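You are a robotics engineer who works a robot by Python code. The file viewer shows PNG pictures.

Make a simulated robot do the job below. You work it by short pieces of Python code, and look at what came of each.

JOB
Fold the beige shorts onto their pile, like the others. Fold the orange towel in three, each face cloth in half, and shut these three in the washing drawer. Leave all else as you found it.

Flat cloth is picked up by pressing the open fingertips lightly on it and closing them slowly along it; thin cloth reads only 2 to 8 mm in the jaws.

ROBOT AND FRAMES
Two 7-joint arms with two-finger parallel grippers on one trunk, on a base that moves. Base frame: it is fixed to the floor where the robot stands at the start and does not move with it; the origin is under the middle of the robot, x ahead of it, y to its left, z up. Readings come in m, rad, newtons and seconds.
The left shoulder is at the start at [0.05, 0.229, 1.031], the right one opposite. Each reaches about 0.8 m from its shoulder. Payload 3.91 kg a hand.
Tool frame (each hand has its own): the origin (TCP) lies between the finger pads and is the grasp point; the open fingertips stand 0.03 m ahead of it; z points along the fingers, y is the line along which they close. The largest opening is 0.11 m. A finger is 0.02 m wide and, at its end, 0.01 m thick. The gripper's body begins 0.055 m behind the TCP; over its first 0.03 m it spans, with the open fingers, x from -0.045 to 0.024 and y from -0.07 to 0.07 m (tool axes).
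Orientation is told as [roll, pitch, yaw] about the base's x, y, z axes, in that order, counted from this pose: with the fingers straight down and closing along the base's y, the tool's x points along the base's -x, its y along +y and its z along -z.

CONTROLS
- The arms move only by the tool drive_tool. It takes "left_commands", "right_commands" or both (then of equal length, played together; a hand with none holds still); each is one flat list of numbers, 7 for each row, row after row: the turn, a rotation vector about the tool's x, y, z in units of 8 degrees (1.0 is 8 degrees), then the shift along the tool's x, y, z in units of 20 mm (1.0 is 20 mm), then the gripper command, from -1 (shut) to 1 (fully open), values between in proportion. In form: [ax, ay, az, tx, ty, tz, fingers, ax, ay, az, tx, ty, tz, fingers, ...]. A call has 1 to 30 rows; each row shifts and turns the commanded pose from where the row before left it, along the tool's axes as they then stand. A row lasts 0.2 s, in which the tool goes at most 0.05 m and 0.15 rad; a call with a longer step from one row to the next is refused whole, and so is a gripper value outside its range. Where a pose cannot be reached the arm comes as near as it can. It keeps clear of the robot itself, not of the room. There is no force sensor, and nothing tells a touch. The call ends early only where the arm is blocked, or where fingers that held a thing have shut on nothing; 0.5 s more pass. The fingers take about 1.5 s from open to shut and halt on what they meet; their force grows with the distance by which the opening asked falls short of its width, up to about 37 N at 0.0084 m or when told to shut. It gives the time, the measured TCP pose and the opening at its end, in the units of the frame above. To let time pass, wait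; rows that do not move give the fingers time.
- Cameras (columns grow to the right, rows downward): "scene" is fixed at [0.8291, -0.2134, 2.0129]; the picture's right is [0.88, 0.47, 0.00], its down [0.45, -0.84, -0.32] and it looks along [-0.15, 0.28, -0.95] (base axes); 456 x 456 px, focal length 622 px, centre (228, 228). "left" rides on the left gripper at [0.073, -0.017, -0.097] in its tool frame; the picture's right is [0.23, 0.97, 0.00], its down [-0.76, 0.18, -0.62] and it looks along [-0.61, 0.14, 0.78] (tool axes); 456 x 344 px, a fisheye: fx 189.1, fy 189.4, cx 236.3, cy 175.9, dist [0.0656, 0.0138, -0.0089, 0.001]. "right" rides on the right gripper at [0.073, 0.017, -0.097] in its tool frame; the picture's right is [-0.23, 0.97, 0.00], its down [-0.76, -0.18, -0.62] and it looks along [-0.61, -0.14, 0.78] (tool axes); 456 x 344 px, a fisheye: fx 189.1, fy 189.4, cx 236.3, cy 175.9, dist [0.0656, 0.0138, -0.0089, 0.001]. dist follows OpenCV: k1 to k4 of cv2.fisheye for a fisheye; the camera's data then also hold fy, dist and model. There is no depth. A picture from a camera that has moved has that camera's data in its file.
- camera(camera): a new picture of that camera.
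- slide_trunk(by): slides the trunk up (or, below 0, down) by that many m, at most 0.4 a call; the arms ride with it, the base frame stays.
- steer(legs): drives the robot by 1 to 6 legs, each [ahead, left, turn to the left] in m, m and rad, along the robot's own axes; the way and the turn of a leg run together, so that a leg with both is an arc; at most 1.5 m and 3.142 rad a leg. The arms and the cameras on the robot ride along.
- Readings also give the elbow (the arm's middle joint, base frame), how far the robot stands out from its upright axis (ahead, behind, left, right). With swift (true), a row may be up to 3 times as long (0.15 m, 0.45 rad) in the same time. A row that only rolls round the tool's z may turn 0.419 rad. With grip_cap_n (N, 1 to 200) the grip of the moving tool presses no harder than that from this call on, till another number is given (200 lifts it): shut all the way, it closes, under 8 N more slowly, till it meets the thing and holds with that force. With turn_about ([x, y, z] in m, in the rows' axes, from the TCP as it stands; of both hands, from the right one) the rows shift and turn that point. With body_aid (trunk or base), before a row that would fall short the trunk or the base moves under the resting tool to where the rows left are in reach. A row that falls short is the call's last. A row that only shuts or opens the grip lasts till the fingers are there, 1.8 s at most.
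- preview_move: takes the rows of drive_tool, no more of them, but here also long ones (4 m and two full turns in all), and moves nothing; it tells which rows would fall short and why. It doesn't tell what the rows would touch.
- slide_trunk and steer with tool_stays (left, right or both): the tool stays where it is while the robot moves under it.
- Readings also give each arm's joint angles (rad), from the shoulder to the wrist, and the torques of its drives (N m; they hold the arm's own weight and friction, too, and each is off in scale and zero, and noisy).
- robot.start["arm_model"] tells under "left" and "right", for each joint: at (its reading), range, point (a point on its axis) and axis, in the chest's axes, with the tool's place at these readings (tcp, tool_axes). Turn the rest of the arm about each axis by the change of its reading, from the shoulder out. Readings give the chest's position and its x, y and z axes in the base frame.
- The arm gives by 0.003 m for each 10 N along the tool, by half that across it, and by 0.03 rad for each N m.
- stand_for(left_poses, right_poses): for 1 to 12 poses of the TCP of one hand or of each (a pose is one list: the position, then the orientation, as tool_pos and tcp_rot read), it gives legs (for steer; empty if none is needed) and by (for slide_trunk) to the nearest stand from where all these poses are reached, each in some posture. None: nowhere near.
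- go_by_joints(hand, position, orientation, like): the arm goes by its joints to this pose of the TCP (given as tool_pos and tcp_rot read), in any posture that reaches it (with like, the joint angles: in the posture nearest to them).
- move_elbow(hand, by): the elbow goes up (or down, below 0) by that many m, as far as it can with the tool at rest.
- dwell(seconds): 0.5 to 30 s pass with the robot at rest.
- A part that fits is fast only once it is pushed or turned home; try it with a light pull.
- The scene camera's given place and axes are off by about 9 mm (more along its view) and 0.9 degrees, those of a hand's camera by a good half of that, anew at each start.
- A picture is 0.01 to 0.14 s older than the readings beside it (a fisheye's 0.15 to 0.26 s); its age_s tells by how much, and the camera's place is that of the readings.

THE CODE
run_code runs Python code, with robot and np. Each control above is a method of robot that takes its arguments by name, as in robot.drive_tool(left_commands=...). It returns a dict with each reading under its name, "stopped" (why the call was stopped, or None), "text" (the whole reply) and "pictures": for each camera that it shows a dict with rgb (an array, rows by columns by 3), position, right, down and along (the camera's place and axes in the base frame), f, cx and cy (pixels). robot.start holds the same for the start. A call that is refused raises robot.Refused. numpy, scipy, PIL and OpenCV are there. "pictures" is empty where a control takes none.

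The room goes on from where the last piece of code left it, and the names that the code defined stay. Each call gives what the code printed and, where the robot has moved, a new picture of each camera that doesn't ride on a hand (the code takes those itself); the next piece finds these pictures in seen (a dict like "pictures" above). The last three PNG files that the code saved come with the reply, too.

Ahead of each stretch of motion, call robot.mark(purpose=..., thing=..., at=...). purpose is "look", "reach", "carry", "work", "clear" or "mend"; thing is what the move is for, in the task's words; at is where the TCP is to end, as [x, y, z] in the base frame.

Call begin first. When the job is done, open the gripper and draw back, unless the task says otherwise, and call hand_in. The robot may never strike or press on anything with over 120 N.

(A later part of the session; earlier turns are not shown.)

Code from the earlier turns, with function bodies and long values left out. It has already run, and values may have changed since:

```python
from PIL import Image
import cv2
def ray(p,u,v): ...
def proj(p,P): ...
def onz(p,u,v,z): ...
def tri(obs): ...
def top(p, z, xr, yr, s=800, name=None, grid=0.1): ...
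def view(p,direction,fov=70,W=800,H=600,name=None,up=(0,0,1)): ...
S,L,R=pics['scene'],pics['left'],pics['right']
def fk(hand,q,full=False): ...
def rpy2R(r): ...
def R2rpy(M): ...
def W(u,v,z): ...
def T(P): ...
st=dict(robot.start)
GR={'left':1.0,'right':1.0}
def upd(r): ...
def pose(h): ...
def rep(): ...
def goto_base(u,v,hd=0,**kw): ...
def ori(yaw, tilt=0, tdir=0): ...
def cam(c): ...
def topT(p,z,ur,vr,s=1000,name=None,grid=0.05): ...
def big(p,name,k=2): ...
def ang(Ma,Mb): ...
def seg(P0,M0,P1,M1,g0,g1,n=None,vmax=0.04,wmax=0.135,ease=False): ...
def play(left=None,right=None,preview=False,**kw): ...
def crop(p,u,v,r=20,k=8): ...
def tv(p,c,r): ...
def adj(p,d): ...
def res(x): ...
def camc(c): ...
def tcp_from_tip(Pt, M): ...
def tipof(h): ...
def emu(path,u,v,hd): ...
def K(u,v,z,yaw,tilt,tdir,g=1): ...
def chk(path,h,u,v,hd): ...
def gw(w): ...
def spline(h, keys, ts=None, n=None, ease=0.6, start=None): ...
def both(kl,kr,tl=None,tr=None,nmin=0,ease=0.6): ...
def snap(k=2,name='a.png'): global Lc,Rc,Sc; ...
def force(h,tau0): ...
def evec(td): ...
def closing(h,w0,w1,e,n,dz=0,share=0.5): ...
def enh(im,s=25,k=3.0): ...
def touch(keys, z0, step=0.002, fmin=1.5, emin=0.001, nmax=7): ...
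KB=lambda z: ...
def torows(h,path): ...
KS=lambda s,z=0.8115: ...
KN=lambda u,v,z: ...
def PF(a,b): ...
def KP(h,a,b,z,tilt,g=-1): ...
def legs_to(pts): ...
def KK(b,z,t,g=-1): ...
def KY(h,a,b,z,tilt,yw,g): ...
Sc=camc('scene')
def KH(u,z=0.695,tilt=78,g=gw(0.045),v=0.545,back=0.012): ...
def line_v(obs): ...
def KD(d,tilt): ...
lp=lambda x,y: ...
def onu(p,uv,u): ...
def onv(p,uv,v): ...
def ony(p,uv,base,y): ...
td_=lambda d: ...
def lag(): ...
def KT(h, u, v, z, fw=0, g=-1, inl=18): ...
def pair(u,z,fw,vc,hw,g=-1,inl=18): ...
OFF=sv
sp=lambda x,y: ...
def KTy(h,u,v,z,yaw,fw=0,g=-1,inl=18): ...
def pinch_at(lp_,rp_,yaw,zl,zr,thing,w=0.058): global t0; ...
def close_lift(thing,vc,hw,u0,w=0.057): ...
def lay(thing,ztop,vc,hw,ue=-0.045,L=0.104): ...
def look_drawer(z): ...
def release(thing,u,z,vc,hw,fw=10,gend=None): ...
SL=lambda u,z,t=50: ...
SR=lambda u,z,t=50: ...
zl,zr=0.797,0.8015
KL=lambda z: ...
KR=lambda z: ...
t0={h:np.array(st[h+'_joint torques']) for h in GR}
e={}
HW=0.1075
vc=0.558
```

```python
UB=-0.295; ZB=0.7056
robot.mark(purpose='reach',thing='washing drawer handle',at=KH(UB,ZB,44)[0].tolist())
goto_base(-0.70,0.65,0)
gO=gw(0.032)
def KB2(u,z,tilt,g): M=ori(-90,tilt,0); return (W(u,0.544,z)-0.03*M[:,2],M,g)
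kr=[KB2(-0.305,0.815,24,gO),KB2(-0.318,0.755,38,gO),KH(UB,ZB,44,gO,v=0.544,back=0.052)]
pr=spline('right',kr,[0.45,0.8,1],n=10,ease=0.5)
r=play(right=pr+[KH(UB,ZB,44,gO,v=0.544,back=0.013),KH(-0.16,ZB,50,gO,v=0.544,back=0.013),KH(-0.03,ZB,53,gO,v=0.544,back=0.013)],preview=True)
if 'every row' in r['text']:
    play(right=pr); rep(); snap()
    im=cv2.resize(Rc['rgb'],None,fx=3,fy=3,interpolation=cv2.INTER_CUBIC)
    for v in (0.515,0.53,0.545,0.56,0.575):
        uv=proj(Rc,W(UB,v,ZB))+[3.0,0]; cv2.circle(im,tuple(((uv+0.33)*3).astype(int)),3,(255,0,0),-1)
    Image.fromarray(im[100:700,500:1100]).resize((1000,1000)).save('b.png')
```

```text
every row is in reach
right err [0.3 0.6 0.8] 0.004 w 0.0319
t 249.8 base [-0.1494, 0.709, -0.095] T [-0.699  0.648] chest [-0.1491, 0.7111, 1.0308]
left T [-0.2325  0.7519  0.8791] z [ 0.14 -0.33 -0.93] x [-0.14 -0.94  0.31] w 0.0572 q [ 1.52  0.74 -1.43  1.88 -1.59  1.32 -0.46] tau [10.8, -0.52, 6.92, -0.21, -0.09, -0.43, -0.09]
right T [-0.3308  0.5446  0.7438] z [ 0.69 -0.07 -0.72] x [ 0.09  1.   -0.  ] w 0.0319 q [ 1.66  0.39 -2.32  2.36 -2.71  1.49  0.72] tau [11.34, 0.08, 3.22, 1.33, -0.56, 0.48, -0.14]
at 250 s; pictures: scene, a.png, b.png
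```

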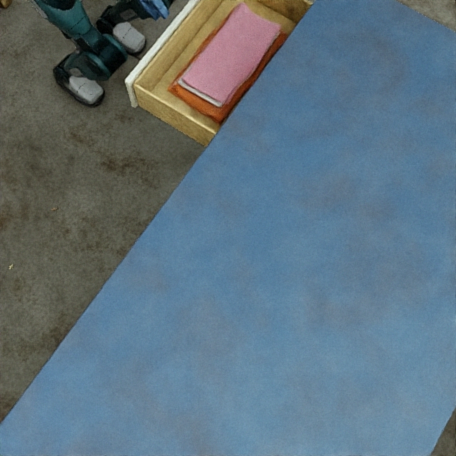

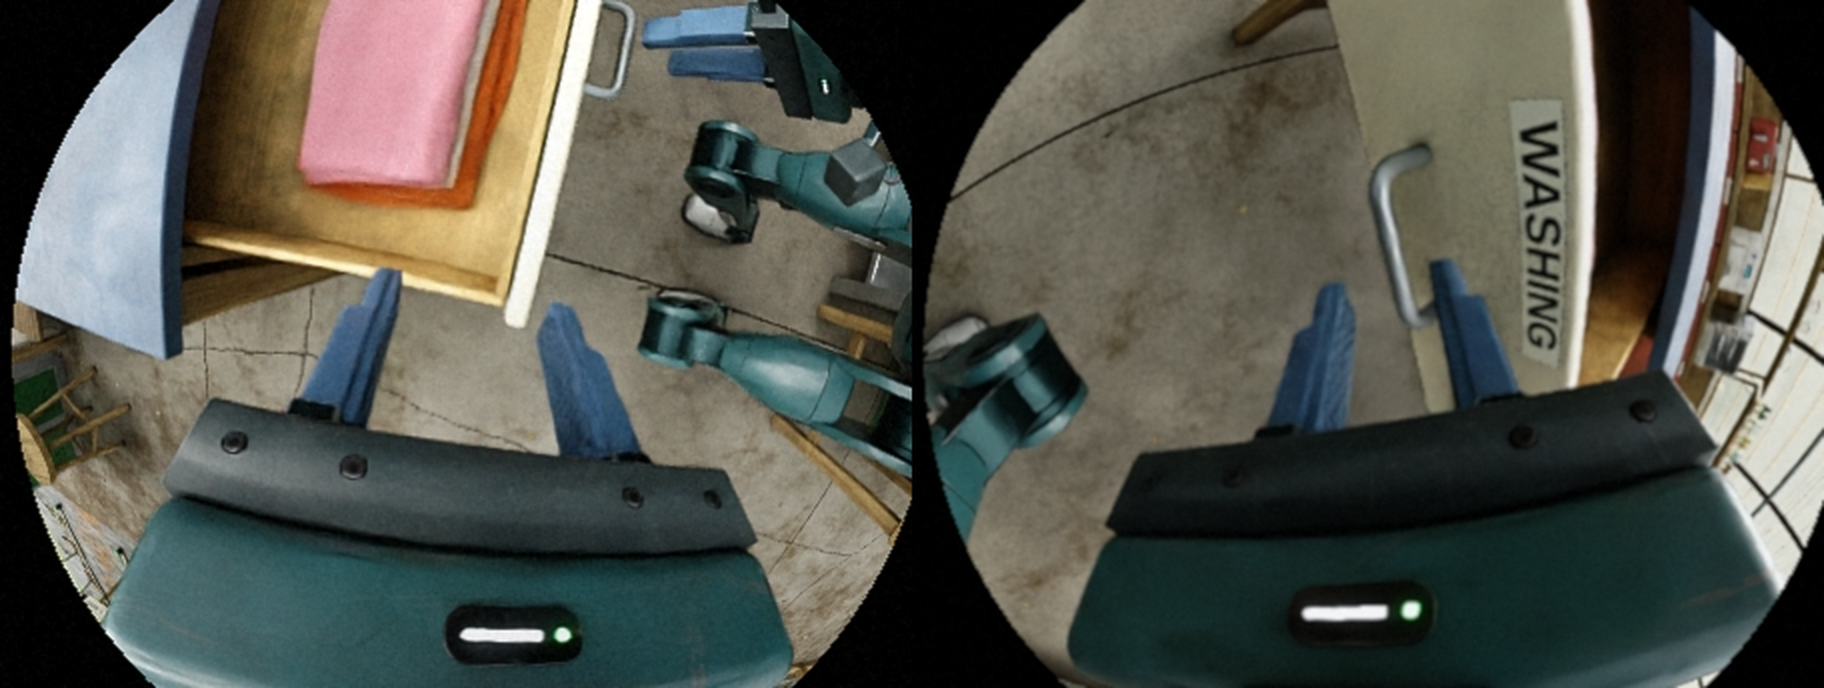

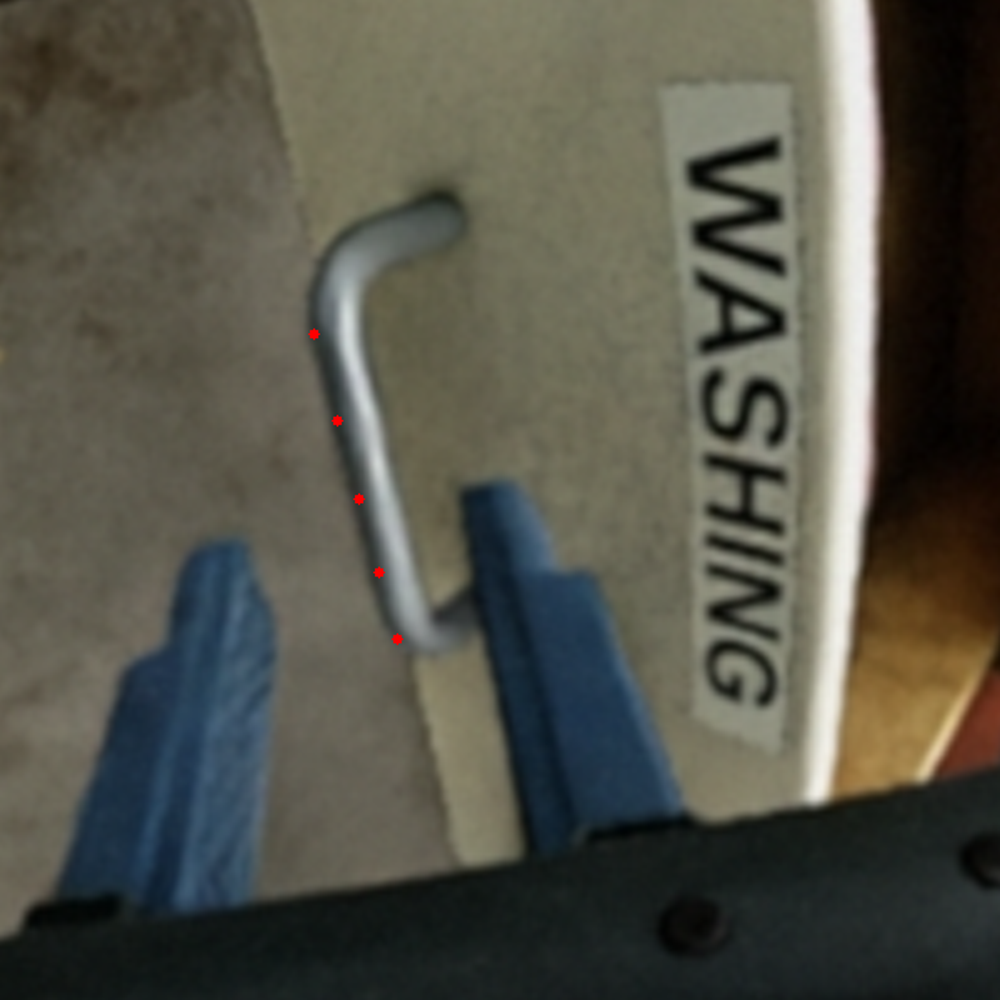

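```python
UB=-0.290
KG=lambda u,tilt,g,back=0.014:KH(u,ZB,tilt,g,v=0.544,back=back)
pr=[KG(UB,44,gO,0.042),KG(UB,44,gO,0.028),KG(UB,44,gw(0.028),0.018),KG(UB,44,gw(0.02)),KG(UB,44,gw(0.008)),KG(UB,44,-1),KG(UB,44,-1)]
play(right=pr); t0r=np.array(st['right_joint torques'])
def barT(): P,M=pose('right'); return T(P+0.014*M[:,2]).round(4)
print(barT()); snap(name='b.png')
if st['right_grip_width']>0.006:
    s=np.arange(1,19)/18; s=0.25*s+0.75*(3*s**2-2*s**3); UE=-0.0323+0.007
    path=[KG(UB+(UE-UB)*x,44+9*x,-1) for x in s]
    r=play(right=path,preview=True)
    if 'every row' in r['text']:
        robot.mark(purpose='work',thing='washing drawer: push shut',at=path[-1][0].tolist())
        play(right=path); print(barT(),force('right',t0r)); OFF['right']=path[-1][0]-pose('right')[0]; rep(); snap()
```

```text
right err [-0.5  0.1 -0.9] 0.005 w 0.0097
[-0.2906  0.544   0.7047]
every row is in reach
right err [-6.2  0.4 -0.9] 0.014 w 0.0097
[-0.0316  0.5439  0.7045] (array([-25.8,  -1.3,   3.3]), -14.5)
t 256.1 base [-0.1495, 0.709, -0.095] T [-0.699  0.648] chest [-0.1495, 0.7112, 1.0319]
left T [-0.2327  0.7519  0.8794] z [ 0.14 -0.32 -0.94] x [-0.14 -0.94  0.31] w 0.0572 q [ 1.52  0.74 -1.43  1.88 -1.59  1.32 -0.46] tau [11.27, -0.12, 7.07, -0.17, -0.04, -0.39, -0.11]
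right T [-0.0426  0.5439  0.7131] z [ 0.79 -0.07 -0.61] x [0.09 1.   0.  ] w 0.0097 q [ 1.55  0.25 -2.26  1.27 -2.63  0.74  0.32] tau [23.4, 0.95, 6.52, -7.08, -2.38, 0.9, 0.14]
at 256 s; pictures: scene, b.png, a.png
```

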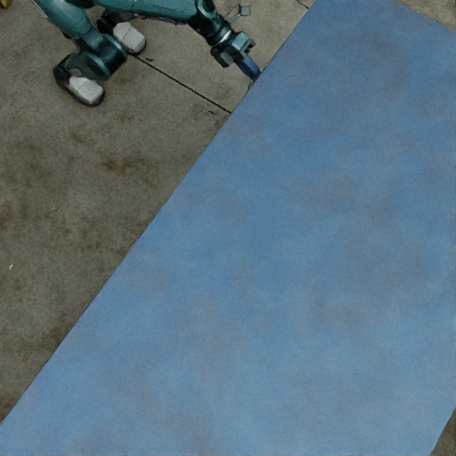

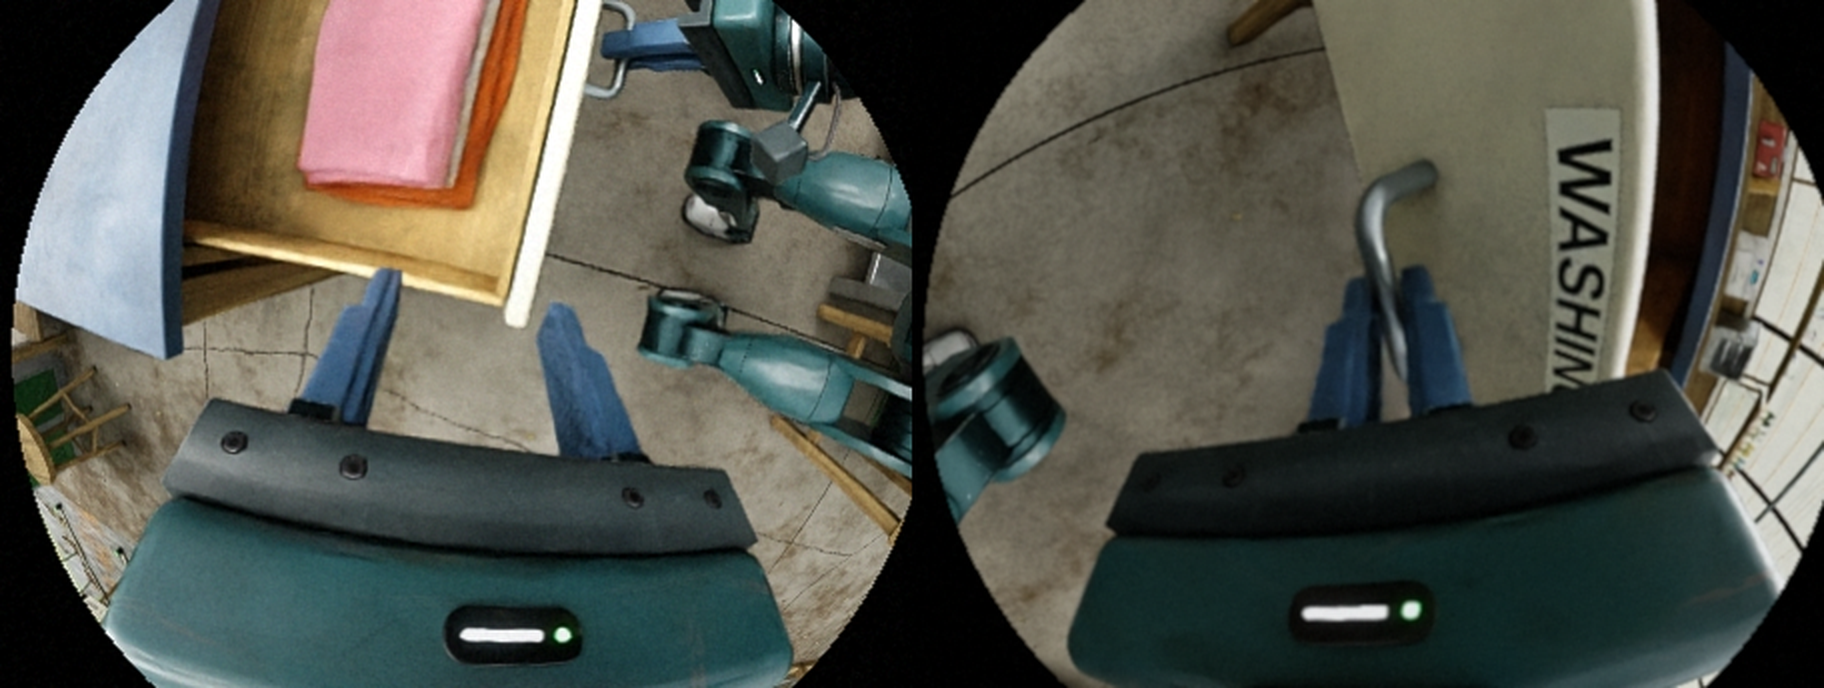

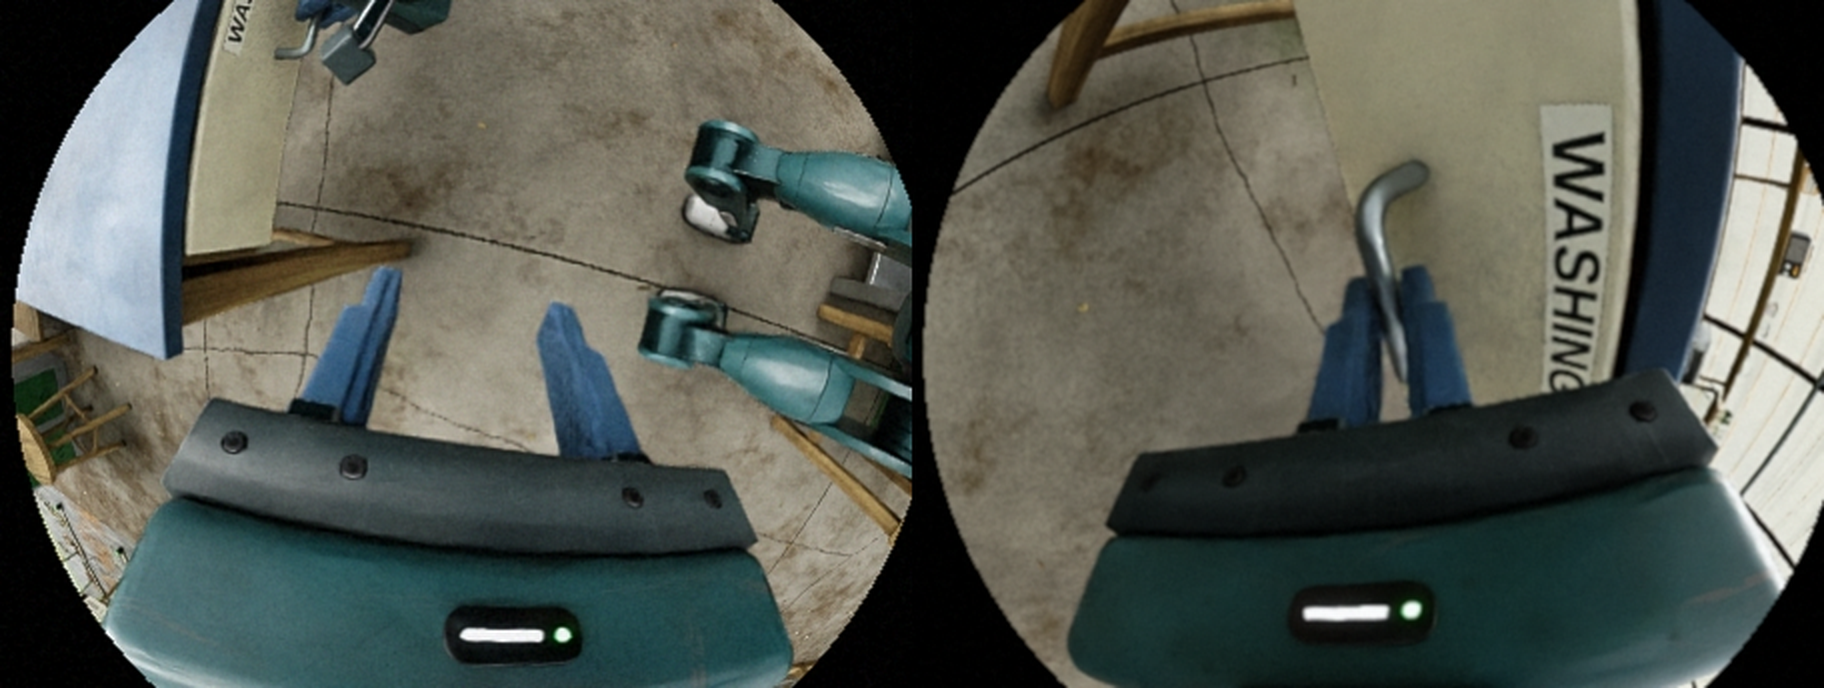

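```python
b0=barT(); path=[KG(UE+0.002,53,-1),KG(UE+0.004,53,-1)]
play(right=path); print(b0,barT(),force('right',t0r)); OFF['right']=path[-1][0]-pose('right')[0]
```

```text
right err [-10.1   0.8  -1. ] 0.009 w 0.0097
[-0.0316  0.5439  0.7045] [-0.0315  0.5439  0.7045] (array([-34.3,  -2.4,   5.1]), -18.4)
at 257 s; pictures: scene
```

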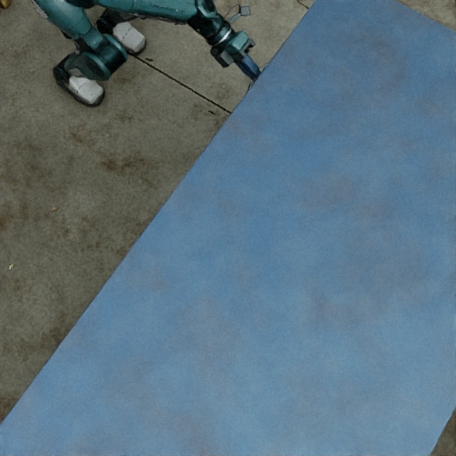

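```python
UH=-0.0315
robot.mark(purpose='clear',thing='washing drawer handle',at=KT('right',-0.24,0.50,0.92,10,1)[0].tolist())
play(right=[KG(UH+0.004,53,-1),KG(UH+0.003,53,gw(0.016)),KG(UH+0.002,53,gw(0.026))]); OFF['right']=np.zeros(3); print(barT())
p1=[KG(UH+0.001,53,gw(0.028),0.026),KG(UH,53,gw(0.03),0.045),KG(UH,53,gw(0.04),0.075)]
pr=p1+spline('right',[KT('right',-0.24,0.50,0.90,15,1)],start=p1[-1],n=9,ease=0.5)
pl=spline('left',[KT('left',-0.24,0.76,0.90,10,1)],n=len(pr))
r=play(pl,pr,preview=True)
if 'every row' in r['text']:
    play(pl,pr); rep(); snap()
    Image.fromarray(np.hstack([cv2.resize(S['rgb'][40:130,220:310],None,fx=7,fy=7,interpolation=cv2.INTER_CUBIC),cv2.resize(Sc['rgb'][40:130,220:310],None,fx=7,fy=7,interpolation=cv2.INTER_CUBIC)])).save('b.png')
    v=view(Rc,W(0.45,-0.65,0.82)-Rc['position'],35,900,500,'c.png')
```

```text
right err [ 1.4 -0.5  1.6] 0.026 w 0.0262
[-0.0278  0.5435  0.7075]
every row is in reach
left err [-0.1  0.   0.6] 0.003 w 0.11
right err [-1.9 -1.3 -0. ] 0.008 w 0.1096
t 260.7 base [-0.1494, 0.709, -0.095] T [-0.699  0.648] chest [-0.1489, 0.7107, 1.0307]
left T [-0.2455  0.7617  0.9311] z [ 0.14 -0.32 -0.94] x [-0.14 -0.94  0.3 ] w 0.11 q [ 1.61  0.77 -1.37  1.92 -1.49  1.42 -0.44] tau [10.47, -1.27, 6.66, -0.83, -0.13, -0.44, -0.09]
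right T [-0.2498  0.4969  0.9299] z [ 0.27  0.29 -0.92] x [0.   0.95 0.3 ] w 0.1096 q [ 2.13  0.89 -2.    2.01 -1.31  1.04 -0.57] tau [11.43, -3.49, 5.33, -1.8, -0.08, -0.38, -0.1]
at 261 s; pictures: scene, a.png, b.png, c.png
```

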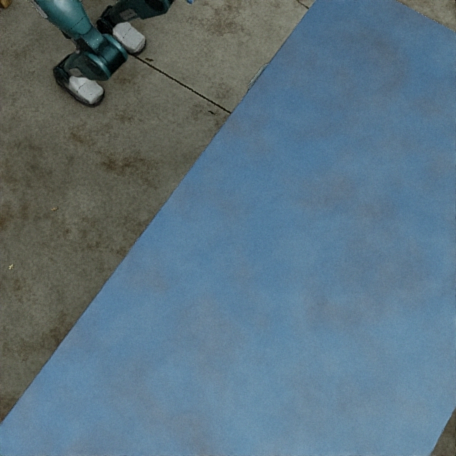

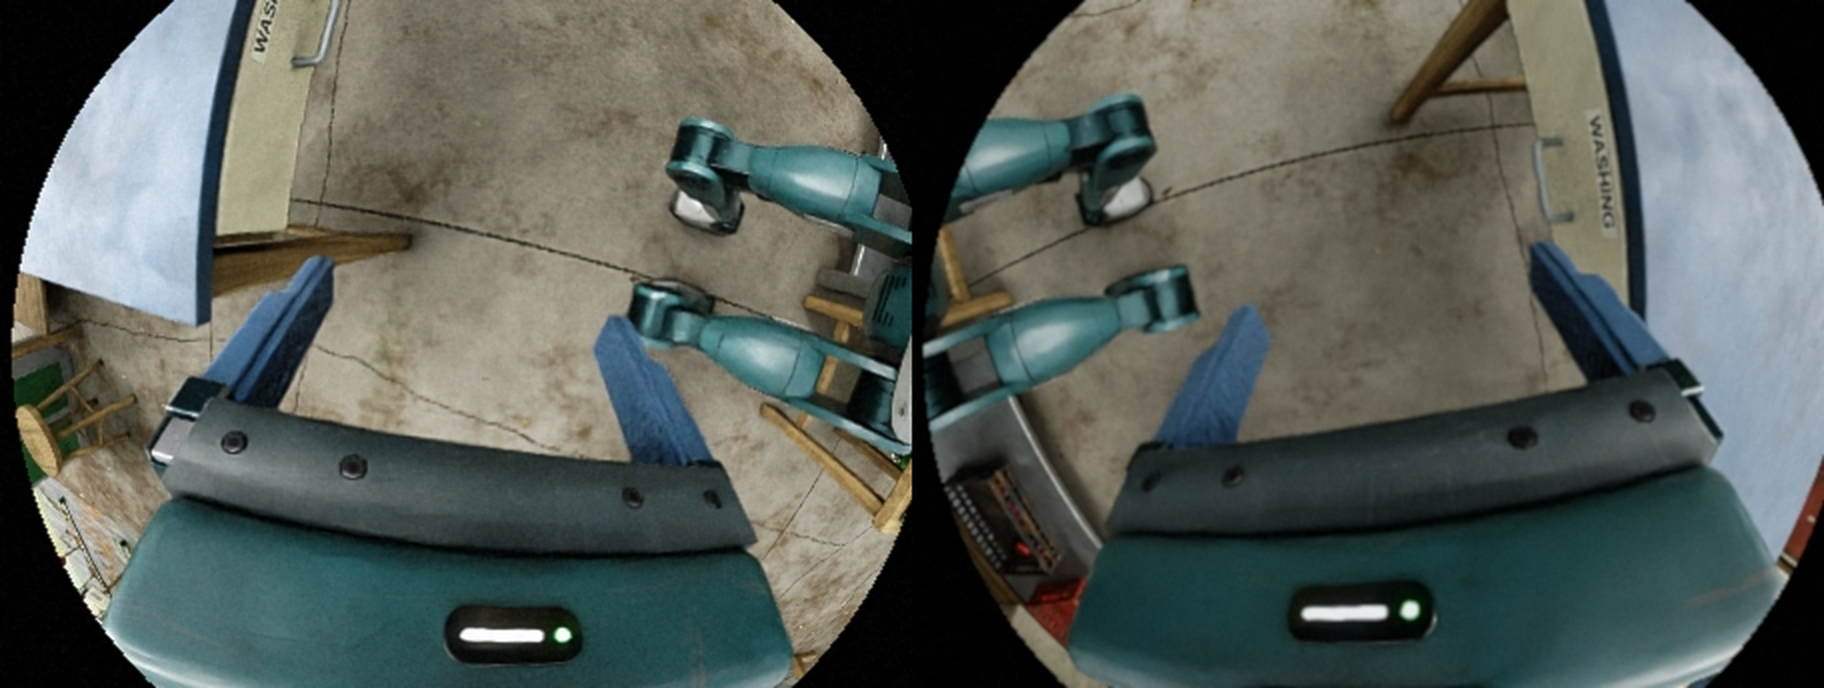

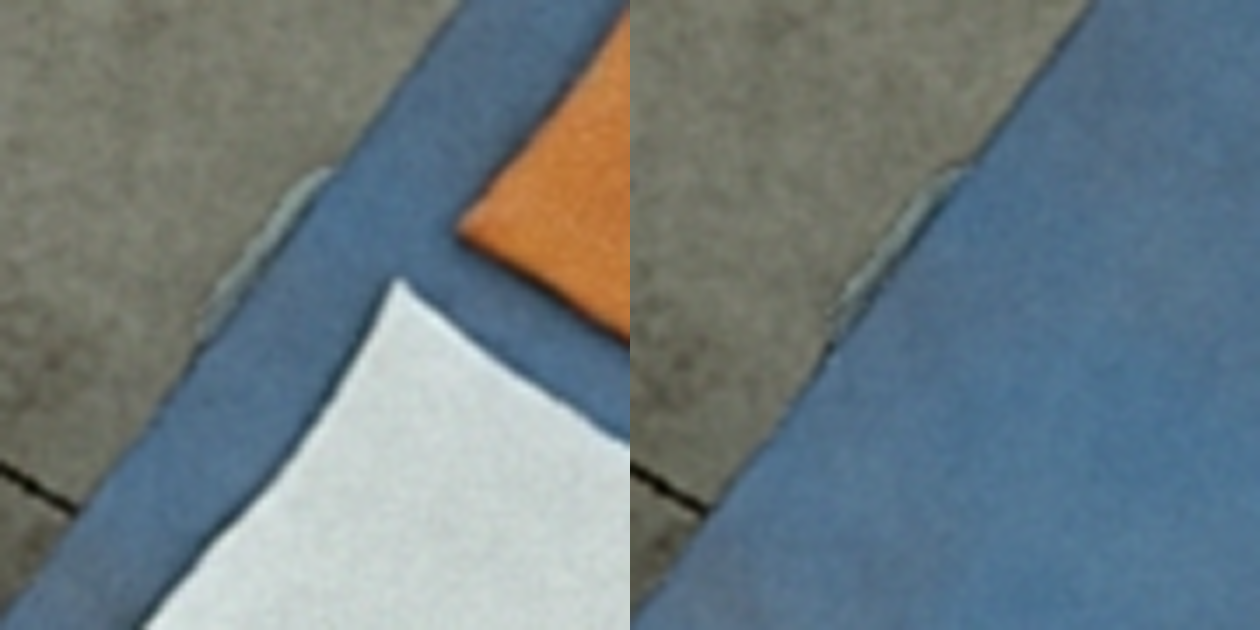

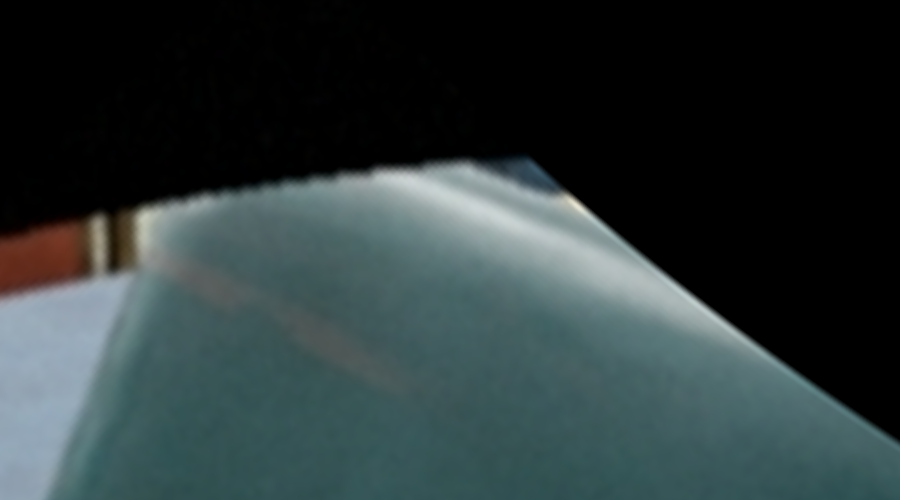

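```python
from PIL import Image
r = robot.camera(camera="scene")
im = Image.fromarray(r["pictures"]["scene"]["rgb"]).resize((912,912), Image.LANCZOS)
im0 = Image.fromarray(robot.start["pictures"]["scene"]["rgb"]).resize((912,912), Image.LANCZOS)
W = Image.new("RGB",(1824,912)); W.paste(im0,(0,0)); W.paste(im,(912,0)); W.save("final_cmp.png")
print(r["text"][:1200])
```

```text
taken
at 261 s; pictures: final_cmp.png
```

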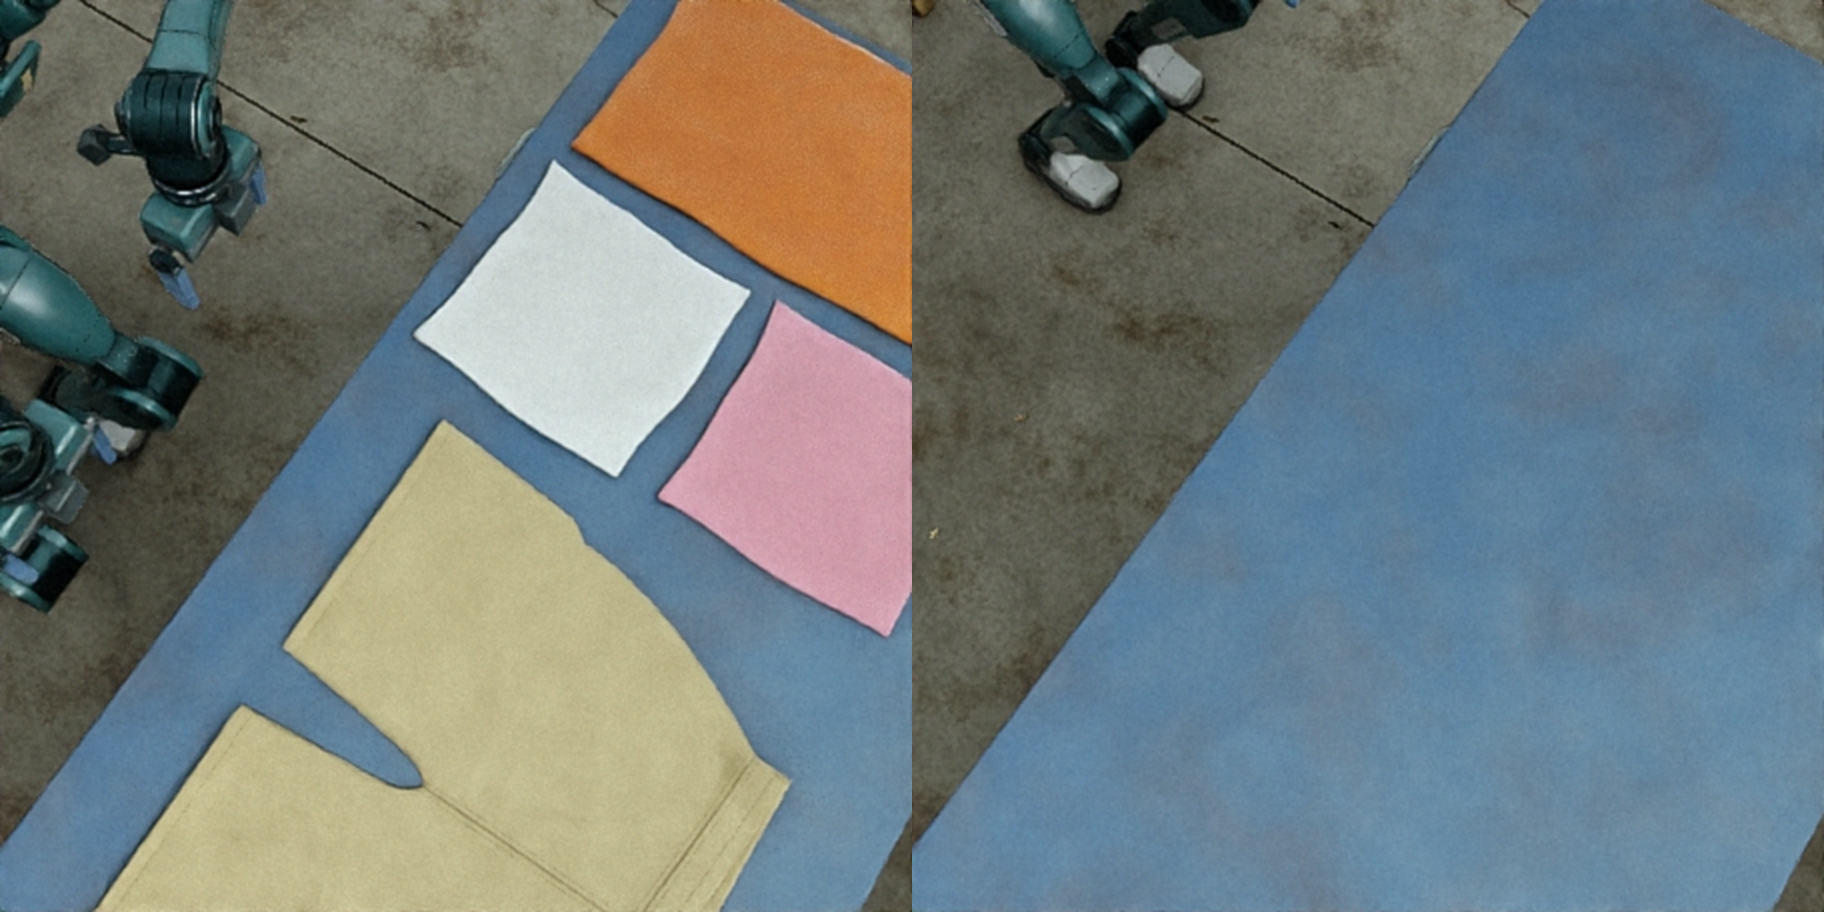

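Request:
hand_in()

```text
Handed in.
```

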